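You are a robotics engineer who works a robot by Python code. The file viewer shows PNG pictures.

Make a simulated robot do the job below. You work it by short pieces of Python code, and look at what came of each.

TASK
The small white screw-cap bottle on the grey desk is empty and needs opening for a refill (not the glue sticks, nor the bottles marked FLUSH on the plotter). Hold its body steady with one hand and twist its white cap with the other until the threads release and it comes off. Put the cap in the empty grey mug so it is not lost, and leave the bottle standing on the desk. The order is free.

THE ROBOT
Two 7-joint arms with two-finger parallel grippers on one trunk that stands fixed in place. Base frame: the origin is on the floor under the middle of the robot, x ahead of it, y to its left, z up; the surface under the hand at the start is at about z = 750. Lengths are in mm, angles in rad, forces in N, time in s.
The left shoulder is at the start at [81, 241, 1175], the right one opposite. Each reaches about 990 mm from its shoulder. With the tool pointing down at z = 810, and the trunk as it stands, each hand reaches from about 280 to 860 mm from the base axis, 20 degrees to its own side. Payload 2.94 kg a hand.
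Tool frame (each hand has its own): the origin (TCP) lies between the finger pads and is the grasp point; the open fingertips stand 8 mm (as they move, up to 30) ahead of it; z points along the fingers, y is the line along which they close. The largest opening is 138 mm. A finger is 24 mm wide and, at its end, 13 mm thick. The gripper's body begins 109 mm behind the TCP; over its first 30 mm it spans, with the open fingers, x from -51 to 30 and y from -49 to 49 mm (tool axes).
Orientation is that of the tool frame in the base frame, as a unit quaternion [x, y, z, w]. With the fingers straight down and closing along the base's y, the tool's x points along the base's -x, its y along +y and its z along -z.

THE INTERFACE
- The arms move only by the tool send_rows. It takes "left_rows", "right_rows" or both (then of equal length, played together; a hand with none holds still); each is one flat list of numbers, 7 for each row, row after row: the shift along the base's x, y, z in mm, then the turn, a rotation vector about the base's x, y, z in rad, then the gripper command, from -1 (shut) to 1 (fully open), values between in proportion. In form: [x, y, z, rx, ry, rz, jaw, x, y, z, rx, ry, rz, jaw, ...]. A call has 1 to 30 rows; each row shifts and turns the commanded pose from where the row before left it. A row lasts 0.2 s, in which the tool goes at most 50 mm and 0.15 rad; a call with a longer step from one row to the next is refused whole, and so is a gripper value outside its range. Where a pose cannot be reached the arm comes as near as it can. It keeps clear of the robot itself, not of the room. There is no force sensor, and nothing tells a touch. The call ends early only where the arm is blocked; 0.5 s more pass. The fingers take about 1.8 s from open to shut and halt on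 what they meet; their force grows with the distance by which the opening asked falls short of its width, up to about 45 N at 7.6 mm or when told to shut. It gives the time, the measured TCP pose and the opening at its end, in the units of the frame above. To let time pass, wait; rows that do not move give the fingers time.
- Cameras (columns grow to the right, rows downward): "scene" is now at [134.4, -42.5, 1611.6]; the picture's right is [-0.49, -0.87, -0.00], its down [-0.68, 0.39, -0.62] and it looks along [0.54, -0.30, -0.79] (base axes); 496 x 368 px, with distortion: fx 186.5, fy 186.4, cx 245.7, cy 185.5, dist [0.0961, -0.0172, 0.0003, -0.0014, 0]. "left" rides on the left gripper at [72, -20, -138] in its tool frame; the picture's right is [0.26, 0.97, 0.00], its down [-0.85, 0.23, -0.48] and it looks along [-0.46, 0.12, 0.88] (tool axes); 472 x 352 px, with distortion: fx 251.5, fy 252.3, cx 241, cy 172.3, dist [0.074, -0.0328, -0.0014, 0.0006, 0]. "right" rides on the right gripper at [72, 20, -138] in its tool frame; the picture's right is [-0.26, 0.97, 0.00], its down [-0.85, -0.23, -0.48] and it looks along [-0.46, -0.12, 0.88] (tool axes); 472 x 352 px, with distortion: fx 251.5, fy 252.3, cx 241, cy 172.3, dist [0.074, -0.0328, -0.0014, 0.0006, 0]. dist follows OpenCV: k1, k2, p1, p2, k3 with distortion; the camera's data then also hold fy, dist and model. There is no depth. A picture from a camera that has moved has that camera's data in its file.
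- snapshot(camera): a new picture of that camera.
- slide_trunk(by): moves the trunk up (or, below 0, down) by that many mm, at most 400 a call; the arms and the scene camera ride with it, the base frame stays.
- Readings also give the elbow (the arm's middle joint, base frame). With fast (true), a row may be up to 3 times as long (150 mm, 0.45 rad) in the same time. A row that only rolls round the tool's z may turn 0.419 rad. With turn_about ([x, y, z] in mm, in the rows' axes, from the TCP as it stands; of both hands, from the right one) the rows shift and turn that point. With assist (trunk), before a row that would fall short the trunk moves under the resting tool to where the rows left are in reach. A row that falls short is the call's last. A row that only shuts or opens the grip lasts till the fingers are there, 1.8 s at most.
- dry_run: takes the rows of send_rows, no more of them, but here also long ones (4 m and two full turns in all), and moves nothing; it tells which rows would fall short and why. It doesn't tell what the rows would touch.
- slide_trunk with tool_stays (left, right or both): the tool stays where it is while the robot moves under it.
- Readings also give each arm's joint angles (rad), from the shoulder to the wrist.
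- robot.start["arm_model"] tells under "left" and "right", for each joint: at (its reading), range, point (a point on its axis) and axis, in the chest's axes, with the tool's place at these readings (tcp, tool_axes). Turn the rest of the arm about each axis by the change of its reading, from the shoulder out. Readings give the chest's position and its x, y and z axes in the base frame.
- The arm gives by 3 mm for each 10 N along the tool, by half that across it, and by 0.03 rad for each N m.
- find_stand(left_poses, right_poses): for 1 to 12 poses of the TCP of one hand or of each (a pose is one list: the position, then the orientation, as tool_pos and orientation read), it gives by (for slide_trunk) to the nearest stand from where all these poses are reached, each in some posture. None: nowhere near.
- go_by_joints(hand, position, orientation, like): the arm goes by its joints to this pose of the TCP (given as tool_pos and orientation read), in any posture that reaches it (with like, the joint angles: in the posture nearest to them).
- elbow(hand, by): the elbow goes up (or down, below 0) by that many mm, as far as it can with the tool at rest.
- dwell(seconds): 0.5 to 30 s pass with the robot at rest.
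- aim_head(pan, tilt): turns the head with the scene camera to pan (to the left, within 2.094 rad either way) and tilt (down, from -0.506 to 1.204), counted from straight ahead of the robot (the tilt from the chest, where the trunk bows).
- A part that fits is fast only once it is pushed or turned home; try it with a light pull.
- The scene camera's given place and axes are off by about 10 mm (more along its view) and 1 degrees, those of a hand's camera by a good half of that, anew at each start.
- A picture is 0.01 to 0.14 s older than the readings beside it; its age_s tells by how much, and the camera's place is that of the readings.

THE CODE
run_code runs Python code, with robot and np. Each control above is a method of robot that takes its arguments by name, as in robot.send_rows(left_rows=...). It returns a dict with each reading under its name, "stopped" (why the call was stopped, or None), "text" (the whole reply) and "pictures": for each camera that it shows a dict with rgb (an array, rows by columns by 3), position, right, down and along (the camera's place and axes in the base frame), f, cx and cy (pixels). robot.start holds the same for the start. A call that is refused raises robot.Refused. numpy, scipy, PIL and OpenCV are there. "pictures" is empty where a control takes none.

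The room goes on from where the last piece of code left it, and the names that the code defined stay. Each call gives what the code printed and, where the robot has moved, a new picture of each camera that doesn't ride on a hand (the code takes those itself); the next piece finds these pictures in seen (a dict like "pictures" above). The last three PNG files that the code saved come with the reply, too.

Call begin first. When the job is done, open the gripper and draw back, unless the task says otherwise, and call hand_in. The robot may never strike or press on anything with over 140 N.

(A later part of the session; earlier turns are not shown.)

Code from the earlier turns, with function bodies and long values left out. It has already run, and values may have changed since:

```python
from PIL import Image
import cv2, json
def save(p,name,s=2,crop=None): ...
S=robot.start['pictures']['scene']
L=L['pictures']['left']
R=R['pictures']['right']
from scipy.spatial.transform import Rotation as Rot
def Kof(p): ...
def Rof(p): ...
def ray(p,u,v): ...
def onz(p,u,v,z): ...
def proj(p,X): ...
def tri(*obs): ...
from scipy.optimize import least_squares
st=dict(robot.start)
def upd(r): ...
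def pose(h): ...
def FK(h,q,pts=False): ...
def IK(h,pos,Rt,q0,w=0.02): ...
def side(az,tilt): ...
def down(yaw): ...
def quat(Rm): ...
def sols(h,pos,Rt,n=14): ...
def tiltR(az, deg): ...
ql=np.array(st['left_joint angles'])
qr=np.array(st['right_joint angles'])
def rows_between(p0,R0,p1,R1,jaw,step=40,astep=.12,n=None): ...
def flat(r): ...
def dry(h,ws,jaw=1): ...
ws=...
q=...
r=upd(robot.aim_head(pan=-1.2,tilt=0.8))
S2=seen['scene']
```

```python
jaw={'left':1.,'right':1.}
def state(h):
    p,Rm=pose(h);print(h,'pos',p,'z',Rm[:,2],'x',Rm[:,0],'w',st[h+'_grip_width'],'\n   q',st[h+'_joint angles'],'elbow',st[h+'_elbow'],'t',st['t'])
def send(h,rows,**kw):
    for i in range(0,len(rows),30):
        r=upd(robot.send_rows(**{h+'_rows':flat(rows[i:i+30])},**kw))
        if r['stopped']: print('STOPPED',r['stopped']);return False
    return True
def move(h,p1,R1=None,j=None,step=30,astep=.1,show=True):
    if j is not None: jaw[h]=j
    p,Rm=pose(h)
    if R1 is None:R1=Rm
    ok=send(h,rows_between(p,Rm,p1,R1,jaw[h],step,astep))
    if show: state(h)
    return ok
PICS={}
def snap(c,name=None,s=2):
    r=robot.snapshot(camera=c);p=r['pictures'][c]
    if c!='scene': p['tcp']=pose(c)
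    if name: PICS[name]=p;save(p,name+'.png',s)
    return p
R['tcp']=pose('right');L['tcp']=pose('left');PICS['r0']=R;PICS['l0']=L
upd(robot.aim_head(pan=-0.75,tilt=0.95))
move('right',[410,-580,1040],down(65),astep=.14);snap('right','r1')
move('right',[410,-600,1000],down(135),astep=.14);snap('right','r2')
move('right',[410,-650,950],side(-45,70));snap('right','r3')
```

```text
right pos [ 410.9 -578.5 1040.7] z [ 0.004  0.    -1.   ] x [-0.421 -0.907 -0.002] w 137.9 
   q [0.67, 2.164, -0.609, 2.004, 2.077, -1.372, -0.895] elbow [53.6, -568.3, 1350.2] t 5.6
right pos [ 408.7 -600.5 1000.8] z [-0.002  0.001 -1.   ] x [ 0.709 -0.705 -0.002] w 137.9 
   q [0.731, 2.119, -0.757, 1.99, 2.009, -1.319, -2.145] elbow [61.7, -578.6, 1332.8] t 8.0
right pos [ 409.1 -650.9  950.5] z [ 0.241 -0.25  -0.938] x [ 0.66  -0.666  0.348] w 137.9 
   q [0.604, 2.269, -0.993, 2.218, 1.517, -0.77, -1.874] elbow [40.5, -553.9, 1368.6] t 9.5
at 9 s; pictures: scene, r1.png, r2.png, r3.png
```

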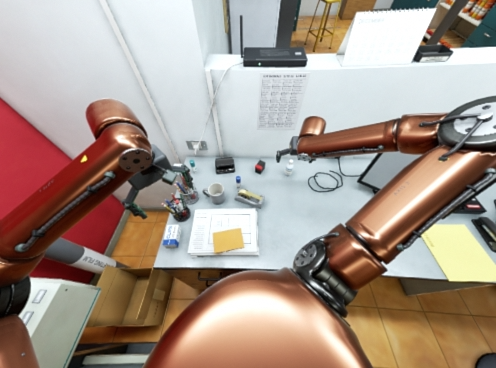

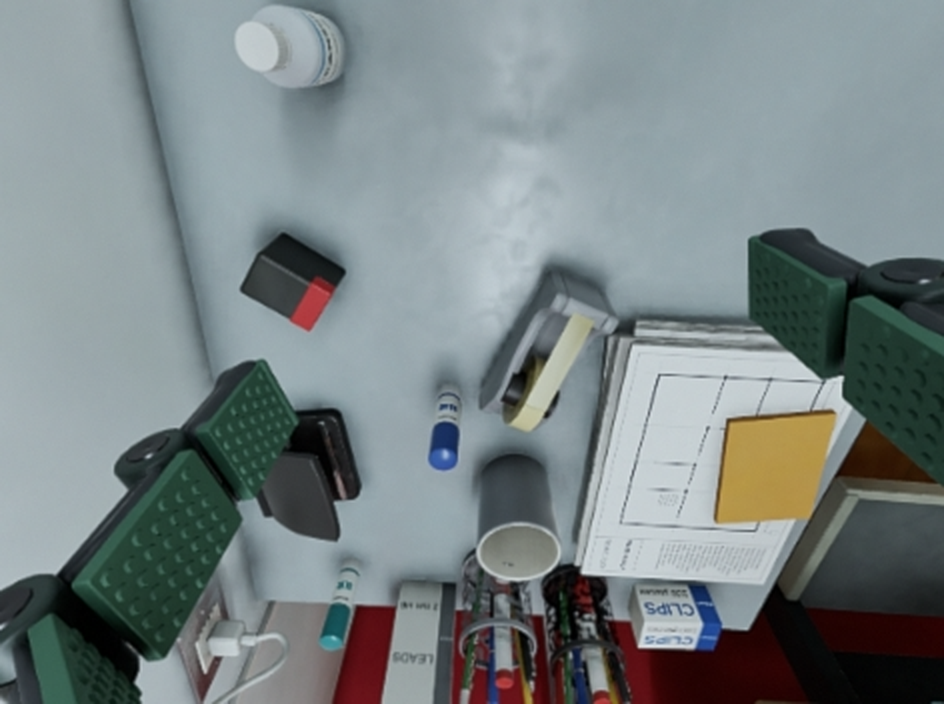

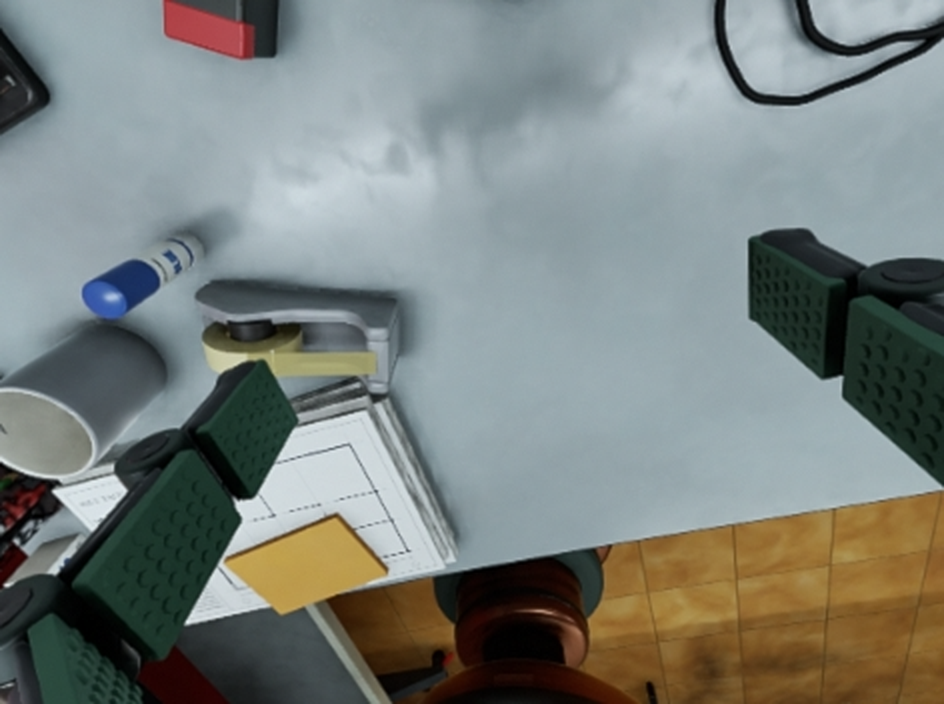

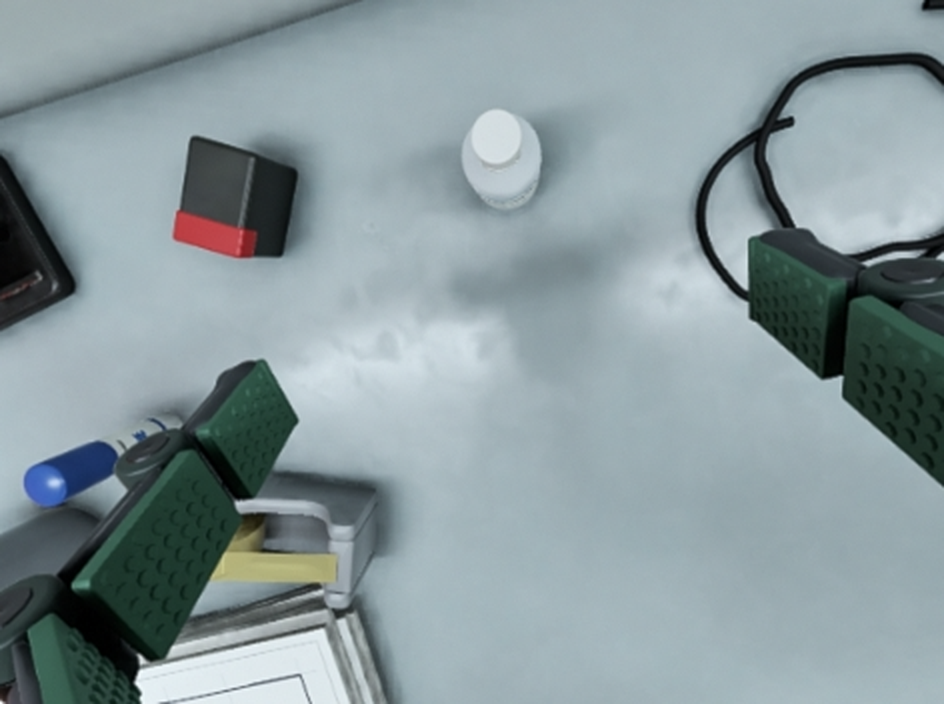

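```python
P=PICS
print('cap',tri((P['r0'],120+273/8,100+452/8),(P['r1'],257/2,46/2),(P['r3'],496/2,137/2)))
print('mug',tri((L,50+285/6,60+318/6),(P['r1'],518/2,551/2)))
move('right',[390,-645,890],side(-45,45));snap('right','r4')
move('right',[385,-642,850],side(-45,25));snap('right','r5')
```

```text
cap (array([ 459.176, -726.15 ,  832.263]), [2.7, 1.8, 1.0])
mug (array([ 597.642, -309.185,  848.859]), [3.4, 3.4])
right pos [ 393.  -643.4  889.5] z [ 0.5   -0.496 -0.711] x [ 0.501 -0.504  0.704] w 137.9 
   q [0.681, 2.192, -1.564, 2.372, 0.072, -0.763, -0.815] elbow [29.9, -574.4, 1333.0] t 11.1
right pos [ 382.6 -643.2  849.5] z [ 0.643 -0.641 -0.42 ] x [ 0.297 -0.296  0.908] w 137.9 
   q [0.586, 1.922, -1.745, 2.283, -0.454, -1.283, -0.463] elbow [80.9, -610.1, 1254.4] t 12.5
at 12 s; pictures: scene, r4.png, r5.png
```

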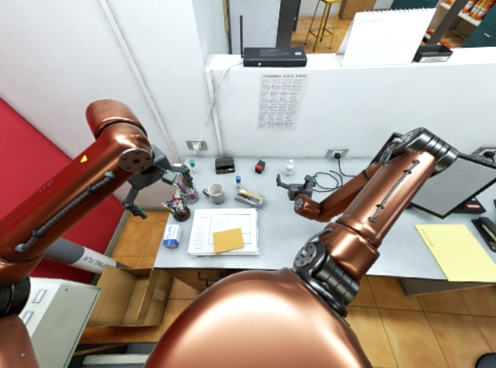

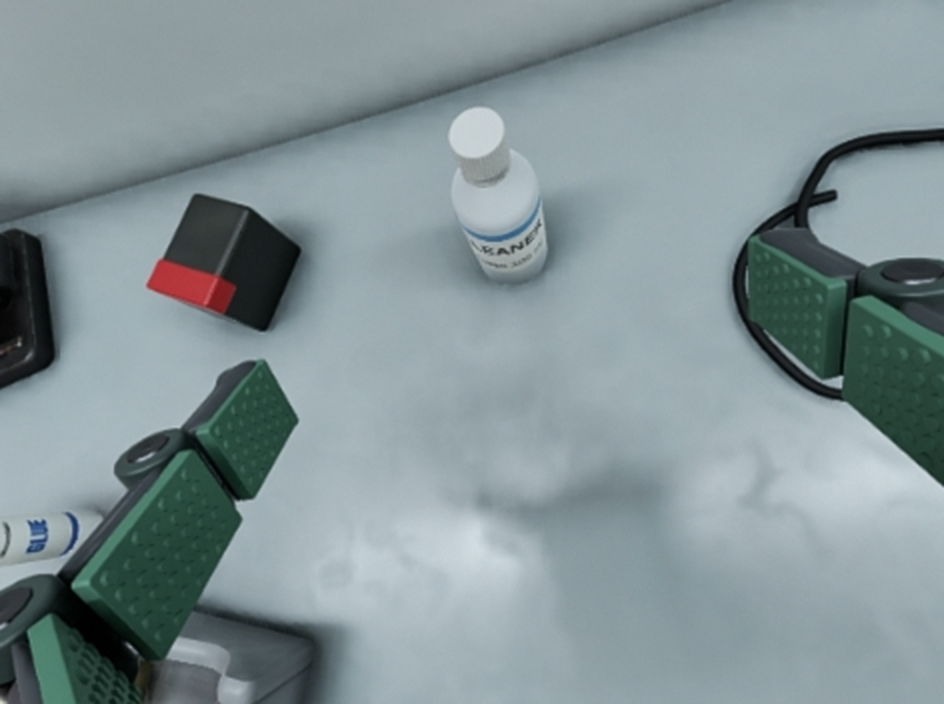

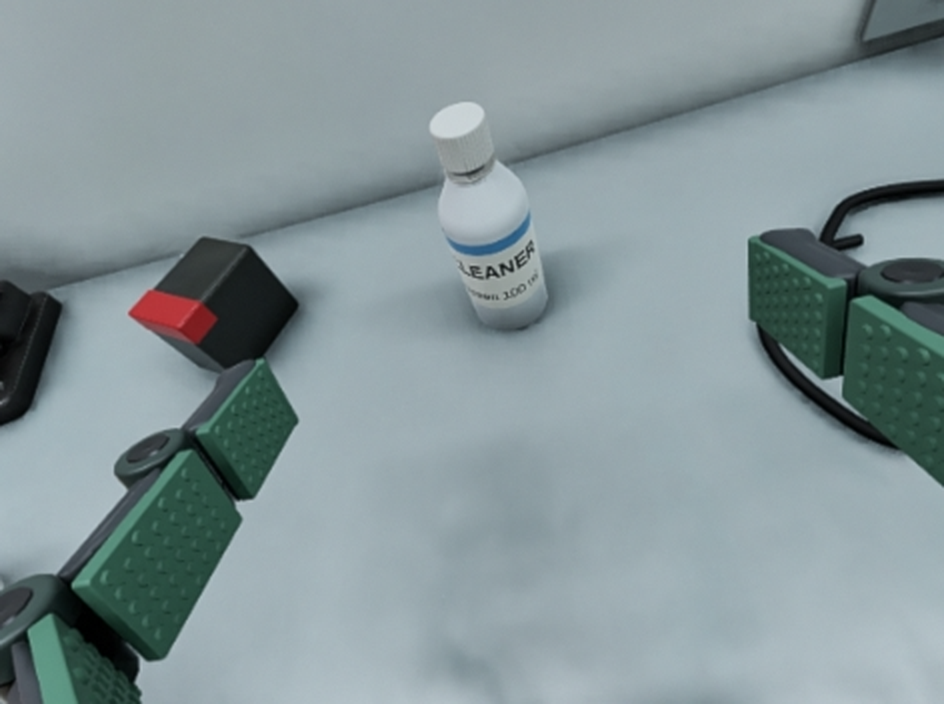

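```python
def crops(items,name,half=40,s=6):
    ims=[]
    for p,(u,v) in items:
        u=int(round(u));v=int(round(v))
        im=Image.fromarray(p['rgb']).crop((u-half,v-half,u+half,v+half)).resize((2*half*s,2*half*s),Image.BICUBIC);ims.append(np.array(im))
        print('origin',u-half,v-half)
    Image.fromarray(np.hstack(ims)).save(name)
def capcenter(p,u,v,thr=None,half=25):
    g=cv2.cvtColor(p['rgb'],cv2.COLOR_RGB2GRAY).astype(np.float32)
    u0=max(int(u)-half,0);v0=max(int(v)-half,0);c=cv2.resize(g[v0:v0+2*half,u0:u0+2*half],None,fx=8,fy=8,interpolation=cv2.INTER_CUBIC)
    return c,u0,v0
crops([(P['r1'],(145,30)),(P['r3'],(250,78))],'a.png',40,8)
crops([(P['r4'],(250,97)),(P['r5'],(245,107))],'b.png',65,6)
print('cap',tri((P['r0'],120+273/8-.5,100+452/8-.5),(P['r1'],257/2-.5,46/2-.5),(P['r3'],496/2-.5,137/2-.5),(P['r4'],476/2-.5,133/2-.5),(P['r5'],457/2-.5,120/2-.5)))
```

```text
origin 105 -10
origin 210 38
origin 185 32
origin 180 42
cap (array([ 451.906, -717.848,  862.714]), [6.4, 3.3, 3.5, 1.5, 1.8])
at 12 s; pictures: a.png, b.png
```

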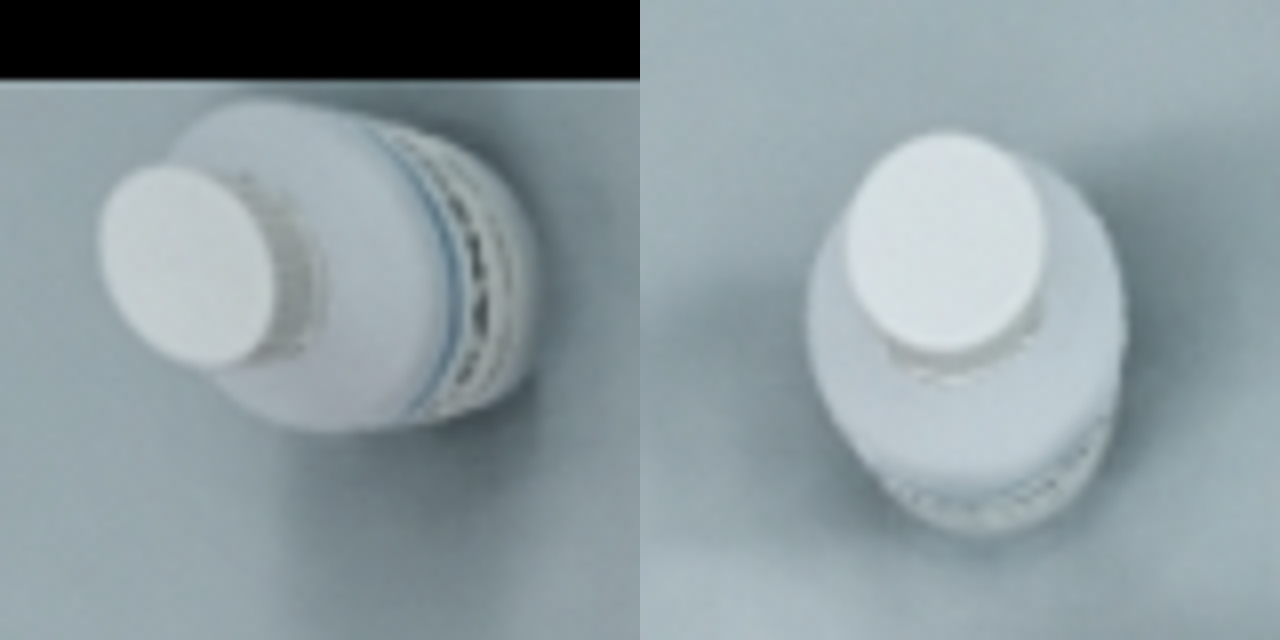

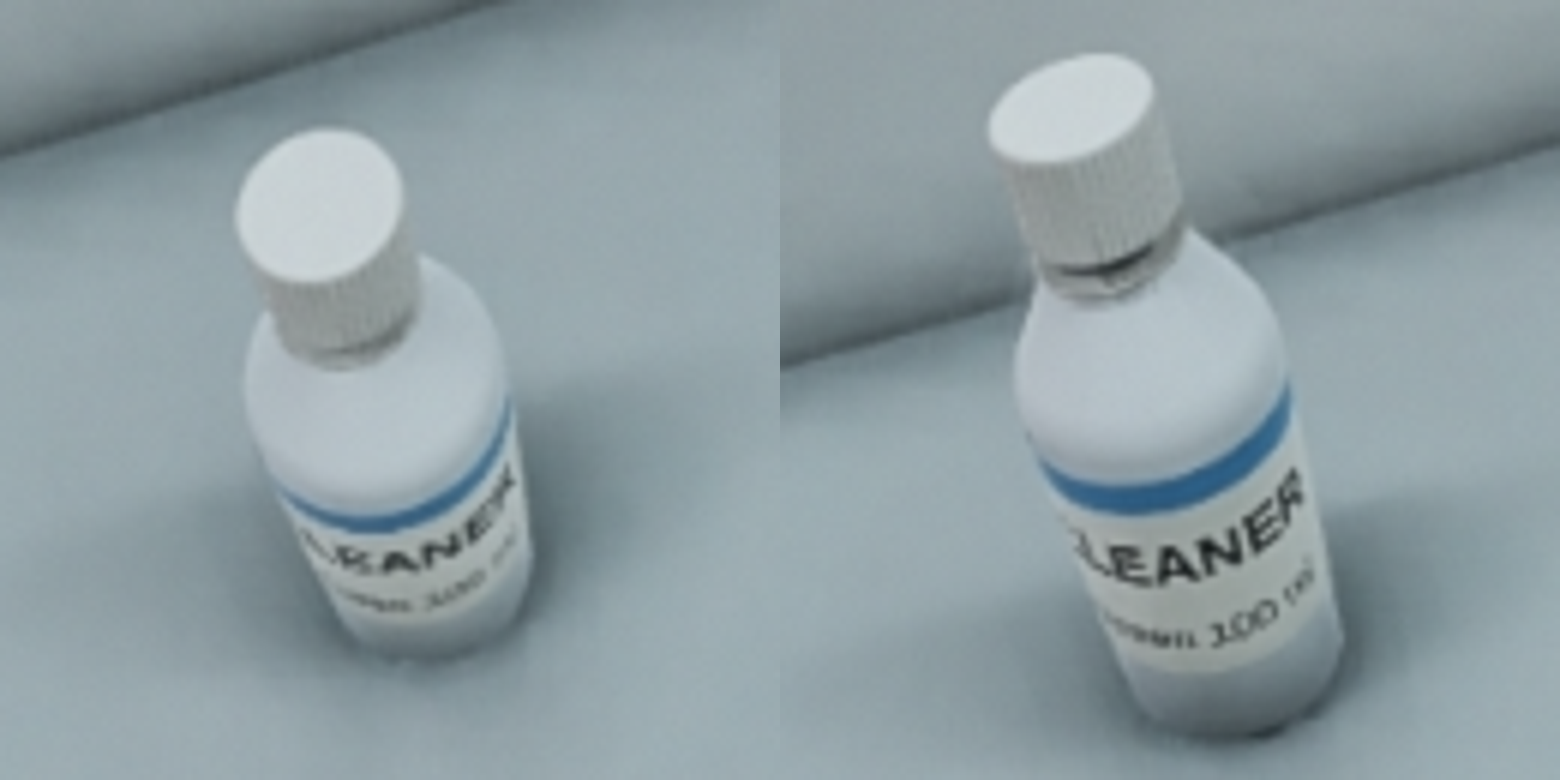

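```python
def corr(p,x):
    q=dict(p);Rc=Rof(p);R2=Rc@Rot.from_rotvec(x[3:6]).as_matrix()
    q['position']=np.array(p['position'])+Rc@x[:3];q['right'],q['down'],q['along']=R2.T;return q
def h2(u,v):return (u/2-.5,v/2-.5)
F={'cap':{'r0':(120+273/8-.5,100+452/8-.5),'r1':(105+187/8-.5,-10+267/8-.5),'r3':(210+306/8-.5,38+242/8-.5),'r4':(185+319/6-.5,32+205/6-.5),'r5':(180+291/6-.5,42+109/6-.5)},
'cable':{'r0':h2(155,147),'r3':h2(793,121),'r4':h2(835,194),'r5':h2(862,240)},
's1':{'r0':h2(899,13),'r1':h2(727,418),'r2':h2(337,514)},'s2':{'r1':h2(836,410),'r2':h2(388,570)},'s3':{'r1':h2(812,518),'r2':h2(280,614)},'s4':{'r1':h2(716,522),'r2':h2(226,562)},
'glue':{'r0':h2(690,357),'r1':h2(443,457),'r2':h2(103,298),'r3':h2(45,486)},
'draw':{'r0':h2(768,88),'r1':h2(658,374),'r2':h2(349,444),'r3':h2(302,673)},
'st1':{'r0':h2(466,409),'r1':h2(241,290),'r3':h2(193,136),'r4':h2(195,194),'r5':h2(203,237)},
'st2':{'r0':h2(500,393),'r1':h2(290,320),'r2':h2(165,37),'r3':h2(174,238),'r4':h2(147,286),'r5':h2(130,313)}}
def BA(F,loss='soft_l1'):
    names=list(F);X0=[tri(*[(PICS[k],*uv) for k,uv in F[n].items()])[0] for n in names]
    def f(x):
        r=[x[:3]/5,x[3:6]/.01];C={k:corr(PICS[k],x) for n in names for k in F[n]}
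        for i,n in enumerate(names):
            for k,uv in F[n].items(): r.append((proj(C[k],x[6+3*i:9+3*i])[0]-uv)/.8)
        return np.concatenate(r)
    s=least_squares(f,np.r_[np.zeros(6),np.ravel(X0)],loss=loss,x_scale='jac');x=s.x
    print('mount',x[:3],np.degrees(x[3:6]))
    for i,n in enumerate(names): print(n,x[6+3*i:9+3*i],{k:tuple(np.round(proj(corr(PICS[k],x),x[6+3*i:9+3*i])[0]-uv,1).tolist()) for k,uv in F[n].items()})
    return x[:6],{n:x[6+3*i:9+3*i] for i,n in enumerate(names)}
XR,pts=BA(F)
```

```text
mount [-3.951 -1.856 16.118] [-0.584 -0.063  0.146]
cap [ 454.802 -712.923  858.589] {'r0': (-0.0, 0.1), 'r1': (-0.2, -0.8), 'r3': (-1.0, 0.9), 'r4': (0.6, -0.6), 'r5': (-0.3, 0.4)}
cable [ 323.959 -821.897  749.335] {'r0': (-0.6, -0.3), 'r3': (-0.6, 0.1), 'r4': (0.7, -0.2), 'r5': (-0.5, 0.1)}
s1 [ 383.793 -271.622  784.143] {'r0': (-0.3, -0.2), 'r1': (0.5, 0.5), 'r2': (-0.3, -0.3)}
s2 [ 305.626 -213.153  776.527] {'r1': (-0.0, -0.0), 'r2': (-0.0, 0.0)}
s3 [ 378.887 -101.647  781.644] {'r1': (-0.0, 0.1), 'r2': (0.0, -0.0)}
s4 [ 452.654 -174.08   795.158] {'r1': (0.0, -0.4), 'r2': (-0.2, 0.2)}
glue [ 580.619 -438.231  841.338] {'r0': (0.2, 0.9), 'r1': (-0.4, 1.1), 'r2': (0.3, 0.3), 'r3': (0.5, -0.1)}
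draw [ 406.235 -353.094  782.096] {'r0': (-0.1, -0.1), 'r1': (0.2, -0.4), 'r2': (-0.1, -0.6), 'r3': (-0.4, 0.3)}
st1 [ 609.928 -638.234  802.556] {'r0': (-0.0, 0.9), 'r1': (-0.5, 0.0), 'r3': (-0.2, 2.0), 'r4': (1.0, -0.4), 'r5': (-0.2, 0.2)}
st2 [ 597.639 -583.6    802.936] {'r0': (9.0, -2.3), 'r1': (8.6, 5.1), 'r2': (0.1, -1.9), 'r3': (-0.1, 0.5), 'r4': (1.0, -1.1), 'r5': (-0.3, -0.4)}
at 12 s; pictures: none, as the robot has not moved
```

```python
del F['st2']['r0'],F['st2']['r1']
XR,pts=BA(F)
def overlay(p,circs,box,s=6,pts=()):
    im=np.array(Image.fromarray(p['rgb']).crop(box).resize(((box[2]-box[0])*s,(box[3]-box[1])*s),Image.BICUBIC))
    a=np.linspace(0,2*np.pi,48,endpoint=False)
    for c,r in circs:
        uv=(proj(p,np.c_[c[0]+r*np.cos(a),c[1]+r*np.sin(a),np.full(len(a),c[2])])+.5-box[:2])*s
        for u,v in uv: cv2.circle(im,(int(u),int(v)),1,(255,0,0),-1)
    for X in pts:
        u,v=(proj(p,X)[0]+.5-box[:2])*s;cv2.drawMarker(im,(int(u),int(v)),(255,255,0),cv2.MARKER_CROSS,12,1)
    return im
c=pts['cap']
cir=[(c,11),(c-[0,0,19],11),([c[0],c[1],815],19.5),([c[0],c[1],749],19.5)]
Image.fromarray(np.hstack([overlay(corr(P['r4'],XR),cir,(185,32,315,172)),overlay(corr(P['r5'],XR),cir,(180,32,310,172))])).save('a.png')
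```

```text
mount [-4.099 -1.859 14.726] [-0.701 -0.069  0.193]
cap [ 455.07  -713.152  858.62 ] {'r0': (0.3, -0.1), 'r1': (-0.0, -0.6), 'r3': (-1.1, 0.5), 'r4': (0.6, -0.9), 'r5': (-0.2, 0.3)}
cable [ 323.256 -822.17   748.896] {'r0': (-0.3, -0.9), 'r3': (-0.6, 0.1), 'r4': (0.7, -0.3), 'r5': (-0.6, 0.0)}
s1 [ 384.099 -272.641  786.952] {'r0': (-0.2, -0.1), 'r1': (0.4, 0.5), 'r2': (-0.2, -0.3)}
s2 [ 306.209 -213.851  779.248] {'r1': (-0.0, -0.0), 'r2': (-0.0, 0.0)}
s3 [ 379.387 -101.958  784.095] {'r1': (-0.0, 0.1), 'r2': (0.0, -0.0)}
s4 [ 453.082 -173.97   797.13 ] {'r1': (0.0, -0.4), 'r2': (-0.2, 0.2)}
glue [ 580.534 -438.579  843.335] {'r0': (0.2, 0.9), 'r1': (-0.3, 1.1), 'r2': (0.3, 0.5), 'r3': (0.5, -0.3)}
draw [ 406.364 -353.969  785.165] {'r0': (-0.0, -0.1), 'r1': (0.3, -0.4), 'r2': (-0.0, -0.5), 'r3': (-0.4, 0.2)}
st1 [ 610.875 -637.997  802.429] {'r0': (0.4, 0.6), 'r1': (-0.2, 0.2), 'r3': (-0.3, 1.8), 'r4': (1.2, -0.6), 'r5': (0.1, -0.0)}
st2 [ 598.189 -582.116  802.854] {'r2': (-0.0, -0.6), 'r3': (-0.1, 1.3), 'r4': (0.8, -0.4), 'r5': (-0.6, 0.2)}
at 12 s; pictures: a.png
```

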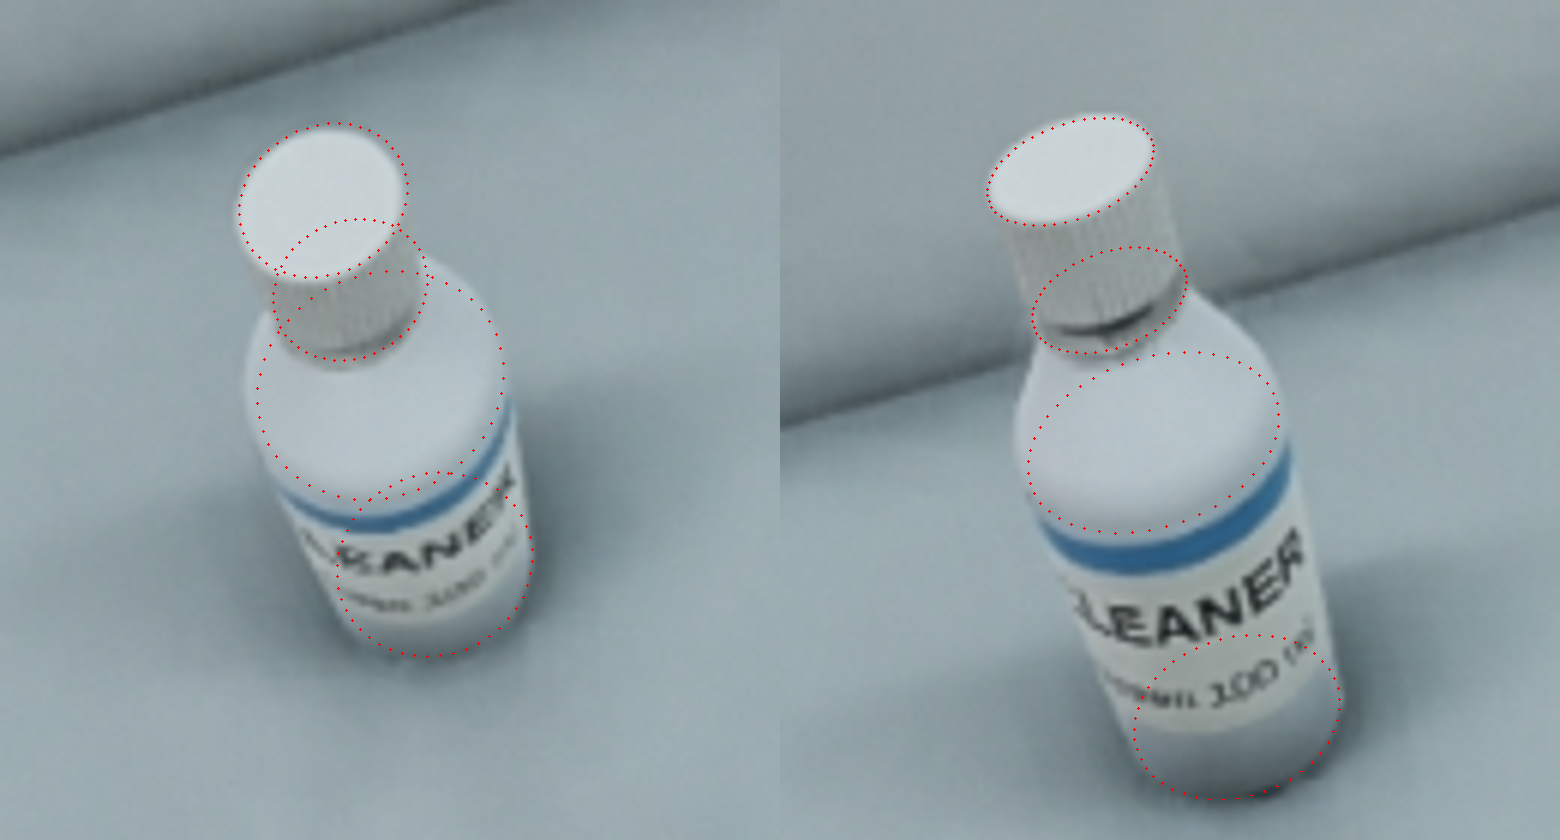

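```python
def jw(w): return -1+2*w/138
B=np.array([455,-713,790.]);RG=side(-45,20);hd=np.array([1,-1,0])/2**.5
G=B-6*RG[:,2]
move('right',G-70*hd+[0,0,15],RG,j=jw(85),step=15,astep=.05)
send('right',[[0]*6+[jaw['right']]]);state('right')
p=snap('right','r6');pc=corr(p,XR)
cir=[(c,11),(c-[0,0,16.5],11),([c[0],c[1],815],20.5),([c[0],c[1],749],20.5)]
Image.fromarray(overlay(pc,cir,(0,0,472,352),3,[G,pose('right')[0]])).save('r6.png')
```

```text
right pos [ 401.5 -658.5  807.1] z [ 0.668 -0.663 -0.339] x [ 0.238 -0.241  0.941] w 84.7 
   q [0.553, 1.752, -1.744, 2.107, -0.499, -1.372, -0.408] elbow [109.2, -618.8, 1193.4] t 13.8
right pos [ 401.6 -658.5  806.9] z [ 0.668 -0.663 -0.339] x [ 0.238 -0.241  0.941] w 84.7 
   q [0.553, 1.751, -1.744, 2.107, -0.497, -1.372, -0.41] elbow [109.2, -618.8, 1193.4] t 14.0
at 14 s; pictures: scene, r6.png
```

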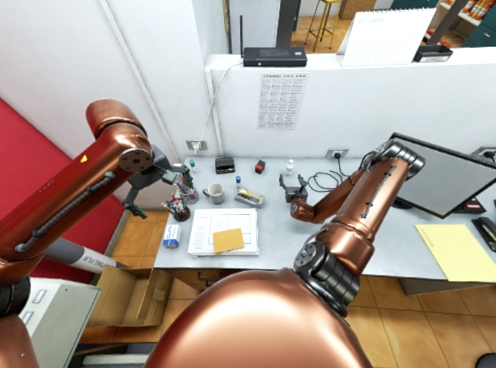

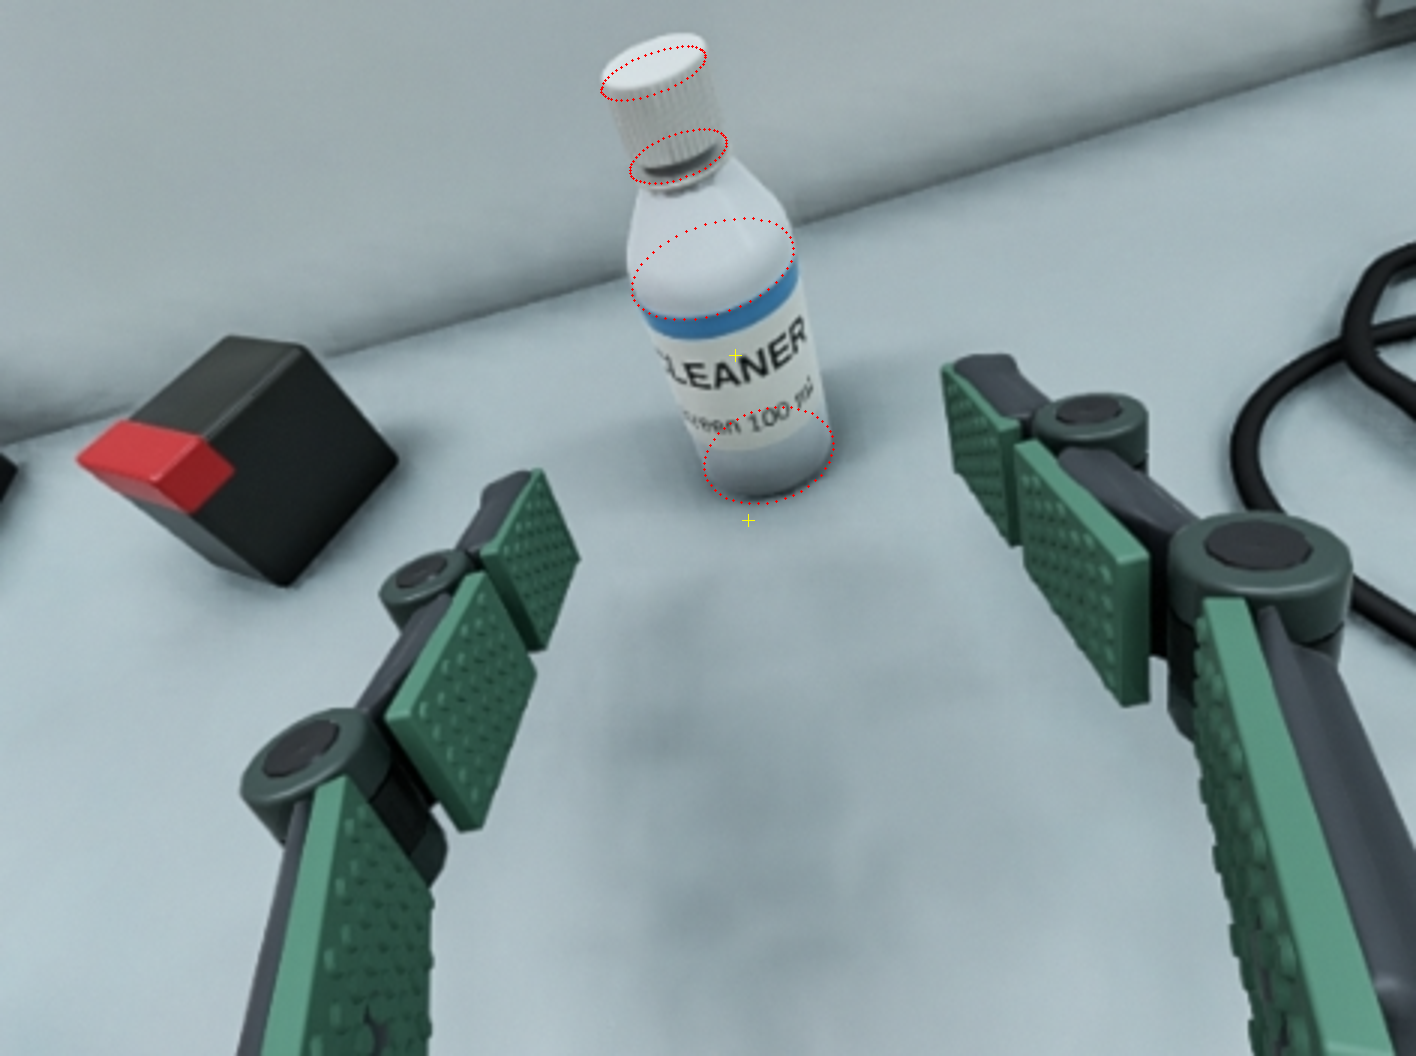

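```python
def toolray(p,u,v):
    o,d=ray(p,u,v);t,Rt=p['tcp'];return Rt.T@(o-t),Rt.T@d
def ony(p,u,v,y):
    o,d=toolray(p,u,v);return o+d*(y-o[1])/d[1]
def h3(u,v,s=3):return(u/s-.5,v/s-.5)
for nm,pp in(('raw',p),('corr',pc)):
    print(nm,toolray(pp,0,0)[0])
    for uv,y in[((541,470),-42.35),((579,558),-42.35),((497,565),-42.35),((545,647),-42.35),((941,365),42.35),((953,472),42.35),((1003,432),42.35),((1015,545),42.35)]: print('  ',ony(pp,*h3(*uv),y))
F['cap']['r6']=h3(653,60)
F['st1']['r6']=h3(230,337);F['st2']['r6']=h3(78,459)
XR,pts=BA(F)
```

```text
raw [  72.293   19.403 -137.94 ]
   [ 11.179 -42.35   25.353]
   [-14.188 -42.35   25.653]
   [ 10.092 -42.35  -15.339]
   [-12.623 -42.35  -12.138]
   [ 29.761  42.35  -23.383]
   [ 10.09   42.35  -21.417]
   [ 30.781  42.35  -53.306]
   [ 14.784  42.35  -53.417]
corr [  68.201   14.033 -124.101]
   [ 11.43  -42.35   22.605]
   [-11.375 -42.35   22.391]
   [ 10.788 -42.35  -13.979]
   [ -9.691 -42.35  -11.488]
   [12.823 42.35  19.58 ]
   [-12.242  42.35   22.244]
   [ 14.758  42.35  -18.479]
   [ -5.489  42.35  -18.597]
mount [-4.293 -1.368 15.478] [-0.585 -0.073  0.262]
cap [ 454.284 -712.635  859.926] {'r0': (0.1, 0.0), 'r1': (0.2, -0.8), 'r3': (-0.6, 0.9), 'r4': (0.8, -1.5), 'r5': (-0.2, -1.2), 'r6': (-0.3, 1.5)}
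cable [ 323.439 -821.873  748.595] {'r0': (-0.1, -0.5), 'r3': (-0.7, 0.0), 'r4': (0.7, -0.3), 'r5': (-0.4, 0.1)}
s1 [ 384.498 -271.656  785.095] {'r0': (-0.3, -0.1), 'r1': (0.5, 0.5), 'r2': (-0.2, -0.3)}
s2 [ 306.405 -212.486  777.115] {'r1': (-0.0, -0.1), 'r2': (-0.1, 0.0)}
s3 [ 379.907 -100.708  781.972] {'r1': (0.0, -0.0), 'r2': (-0.0, 0.0)}
s4 [ 453.591 -173.917  795.821] {'r1': (0.0, -0.5), 'r2': (-0.3, 0.2)}
glue [ 580.554 -438.991  842.943] {'r0': (0.2, 0.9), 'r1': (-0.3, 1.1), 'r2': (0.3, 0.3), 'r3': (0.5, -0.2)}
draw [ 406.782 -353.429  783.569] {'r0': (-0.0, -0.0), 'r1': (0.2, -0.4), 'r2': (-0.1, -0.5), 'r3': (-0.3, 0.2)}
st1 [ 609.287 -638.119  803.99 ] {'r0': (0.2, 0.8), 'r1': (-0.1, 0.2), 'r3': (-0.1, 2.2), 'r4': (0.9, -0.7), 'r5': (-0.3, -0.6), 'r6': (0.2, 0.5)}
st2 [ 597.218 -582.804  804.133] {'r2': (0.2, -0.7), 'r3': (-0.1, 1.3), 'r4': (0.6, -0.7), 'r5': (-0.9, -0.5), 'r6': (0.0, 1.0)}
at 14 s; pictures: none, as the robot has not moved
```

```python
c=pts['cap'];B=np.array([c[0],c[1],790.]);G=B-7*RG[:,2]
move('right',G-35*hd,RG,step=12,astep=.05)
move('right',G,RG,j=jw(64),step=8,astep=.05)
p=snap('right','r7');pc=corr(p,XR)
cir=[(c,11),(c-[0,0,16.5],11),([c[0],c[1],815],20.5),([c[0],c[1],749],20.5)]
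Image.fromarray(overlay(pc,cir,(0,0,472,352),3,[G,pose('right')[0]])).save('r7.png');print(G)
```

```text
right pos [ 425.3 -684.4  792.5] z [ 0.659 -0.667 -0.348] x [ 0.249 -0.243  0.938] w 84.7 
   q [0.574, 1.717, -1.719, 2.002, -0.457, -1.288, -0.415] elbow [116.1, -620.3, 1184.5] t 15.3
right pos [ 448.6 -707.4  793.9] z [ 0.666 -0.664 -0.339] x [ 0.238 -0.241  0.941] w 63.8 
   q [0.59, 1.709, -1.695, 1.906, -0.454, -1.197, -0.4] elbow [120.0, -619.0, 1183.5] t 17.0
[ 449.633 -707.984  792.394]
at 17 s; pictures: scene, r7.png
```

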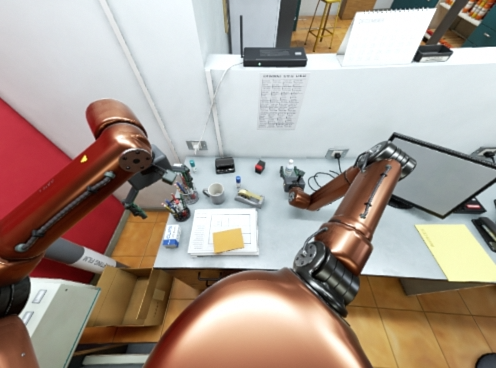

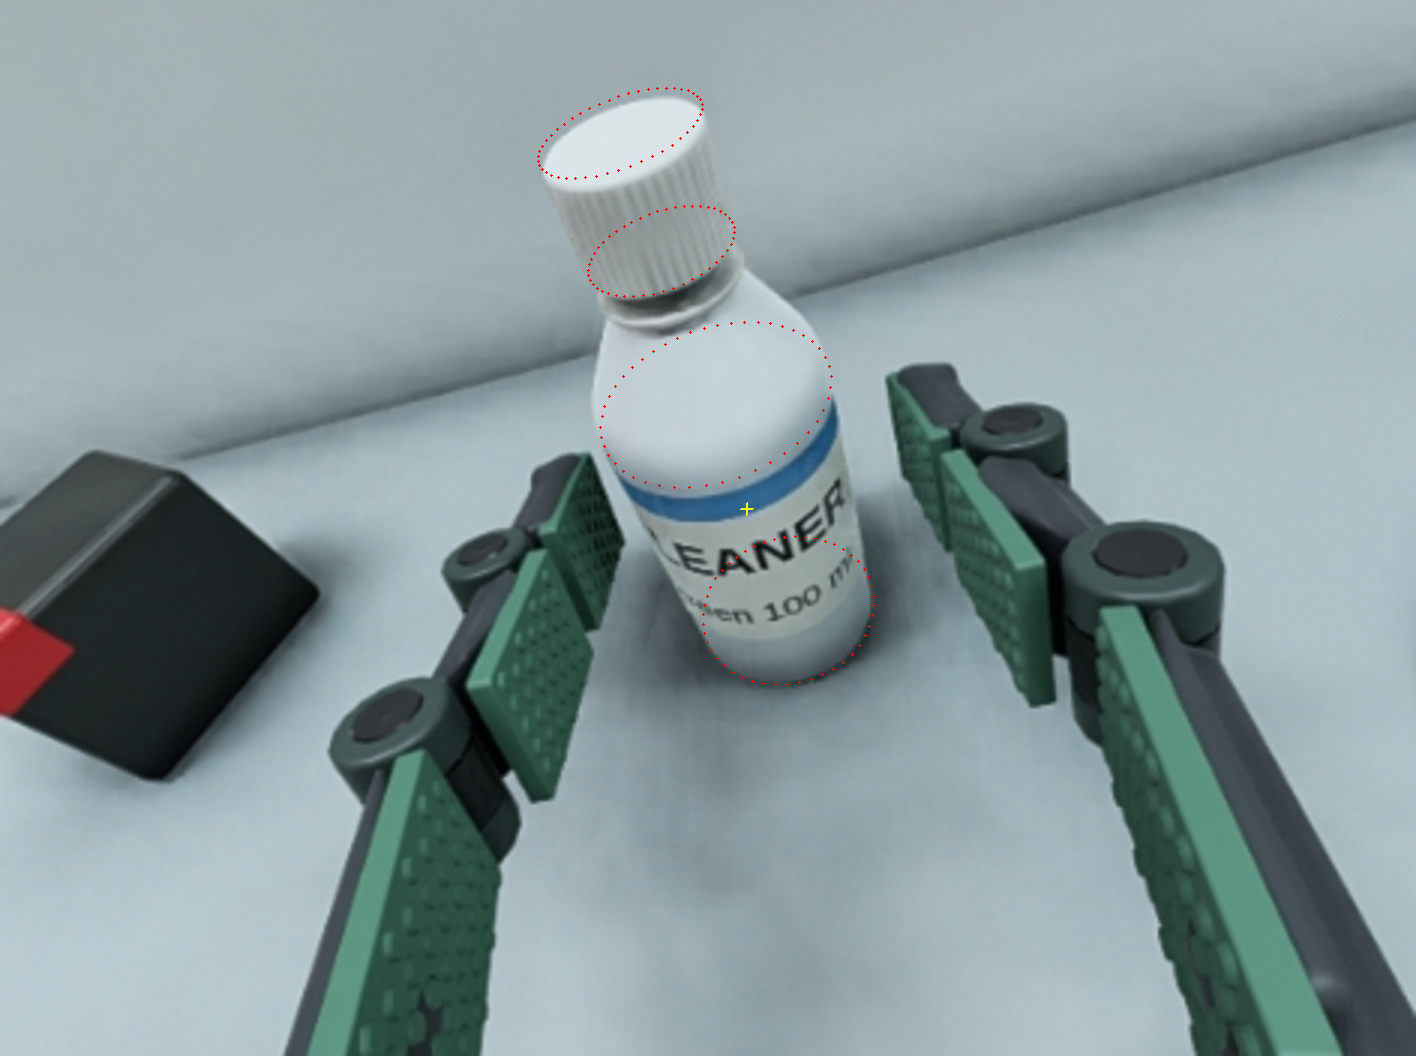

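```python
def grip(h,w):
    jaw[h]=max(-1,jw(w));send(h,[[0]*6+[jaw[h]]]);print(h,'asked',w,'width',st[h+'_grip_width'])
grip('right',48);grip('right',39);grip('right',0);send('right',[[0]*6+[-1]]*2);state('right')
GRASP=pose('right')
p=snap('right','r8');pc=corr(p,XR)
Image.fromarray(overlay(pc,cir,(0,0,472,352),3,[pose('right')[0]])).save('r8.png')
```

```text
right asked 48 width 47.9
right asked 39 width 38.6
right asked 0 width 38.6
right pos [ 448.2 -707.6  794.1] z [ 0.667 -0.663 -0.34 ] x [ 0.239 -0.242  0.94 ] w 38.6 
   q [0.59, 1.71, -1.695, 1.908, -0.454, -1.196, -0.4] elbow [118.4, -615.3, 1182.9] t 19.7
at 20 s; pictures: scene, r8.png
```

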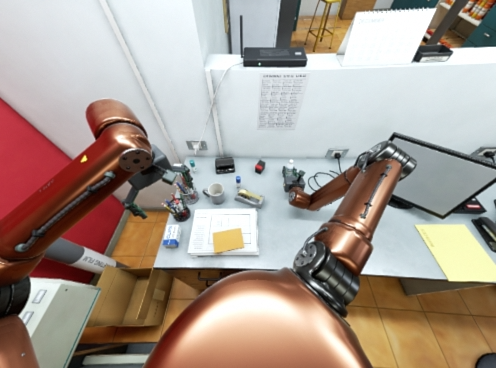

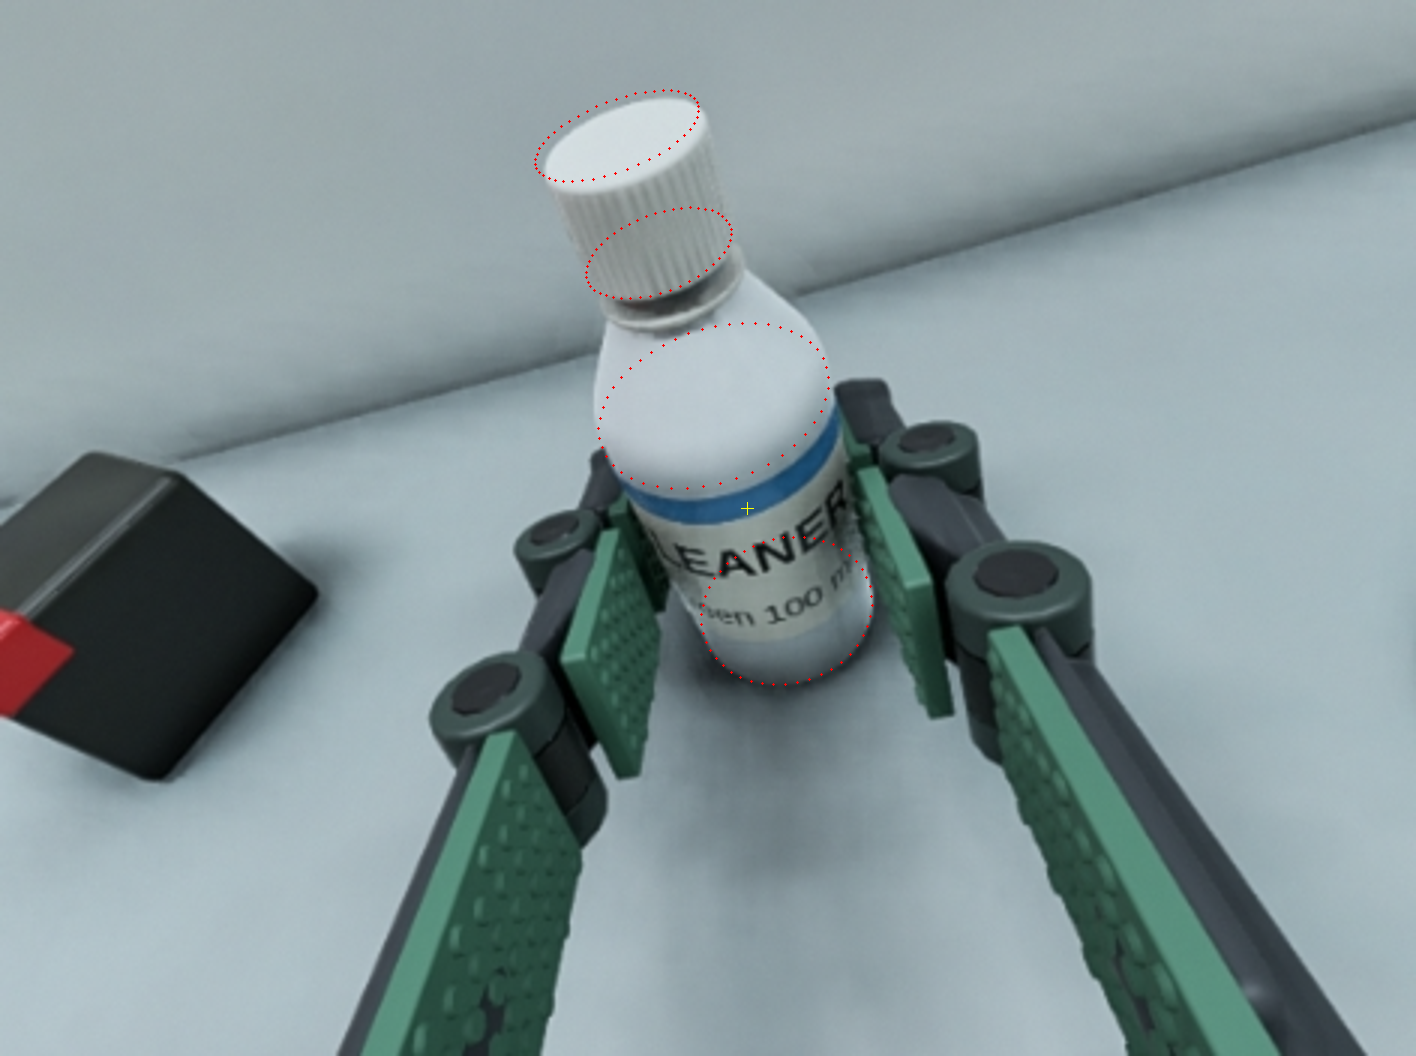

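```python
tG,RGm=GRASP
def Rz(a): return Rot.from_euler('z',a,degrees=True).as_matrix()
move('right',tG+[0,0,25],RGm,step=8)
move('right',tG+[0,0,130],RGm,step=20)
ws=[([490,-450,925],Rz(50)@RGm),([505,-300,915],Rz(80)@RGm),([505,-185,890],Rz(95)@RGm)]
dry('right',ws,-1)
q=np.array(st['right_joint angles'])
for p_,Rm in ws:
    q,e=IK('right',np.array(p_,float),Rm,q);P_=FK('right',q,True)[2];print(q,round(e,2),P_[3].round(),P_[5].round())
q,e=IK('left',np.array([510,-180,965.]),down(0),ql);print(q,e)
snap('right','r9');
```

```text
right pos [ 448.4 -705.4  817.5] z [ 0.666 -0.662 -0.344] x [ 0.241 -0.245  0.939] w 38.6 
   q [0.599, 1.77, -1.677, 1.962, -0.442, -1.18, -0.422] elbow [109.5, -617.2, 1203.7] t 21.0
right pos [ 450.3 -709.4  922.9] z [ 0.668 -0.664 -0.336] x [ 0.236 -0.239  0.942] w 38.6 
   q [0.646, 2.019, -1.592, 2.147, -0.356, -1.077, -0.52] elbow [69.2, -600.4, 1284.0] t 22.9
every row is in reach
[ 0.654  2.006 -1.52   2.23  -1.159 -0.719 -0.368] 0.0 [  73. -601. 1282.] [ 249. -472. 1013.]
[ 0.835  1.832 -1.423  2.154 -1.759 -0.382  0.023] 0.0 [ 119. -611. 1238.] [ 308. -439. 1002.]
[ 0.983  1.587 -1.465  2.126 -1.937 -0.247  0.093] 0.0 [ 193. -603. 1183.] [ 350. -371.  977.]
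[ 1.65   0.205 -1.086  1.57   1.515 -1.76   1.674] 6.851607411402801e-06
at 23 s; pictures: scene, r9.png
```

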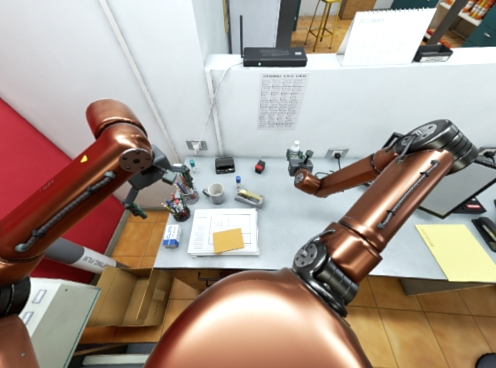

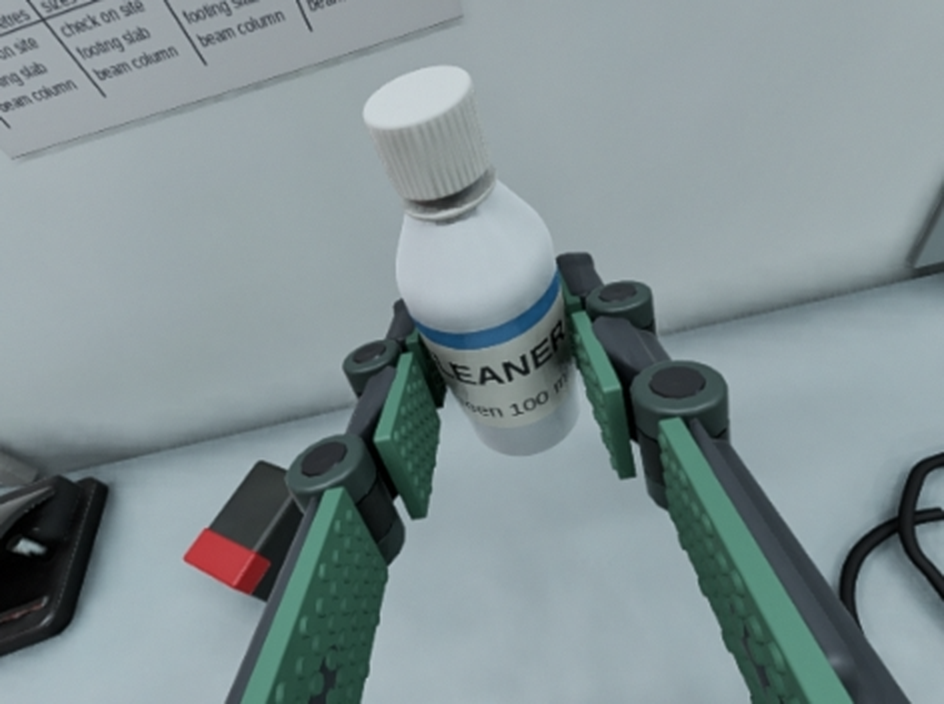

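```python
move('right',[490,-450,925],Rz(50)@RGm,step=30,astep=.08)
move('right',[500,-300,915],Rz(72)@RGm,step=25,astep=.06)
RH=Rz(85)@RGm
move('right',[500,-190,890],RH,step=20,astep=.05)
upd(robot.aim_head(pan=-0.4,tilt=0.95))
snap('right','r10');snap('left','l1');
```

```text
right pos [ 488.6 -450.7  926.7] z [ 0.937  0.085 -0.338] x [0.336 0.031 0.941] w 38.6 
   q [0.684, 2.016, -1.553, 2.236, -1.173, -0.721, -0.363] elbow [69.1, -598.7, 1285.7] t 25.6
right pos [ 499.6 -299.8  915. ] z [ 0.836  0.43  -0.34 ] x [0.304 0.152 0.94 ] w 38.6 
   q [0.724, 1.817, -1.433, 2.258, -1.297, -0.515, -0.466] elbow [116.3, -614.1, 1228.9] t 27.6
right pos [ 502.8 -190.6  889. ] z [ 0.716  0.607 -0.344] x [0.265 0.22  0.939] w 38.6 
   q [0.867, 1.576, -1.527, 2.238, -1.22, -0.428, -0.686] elbow [182.3, -605.6, 1162.1] t 29.3
at 31 s; pictures: scene, r10.png, l1.png
```

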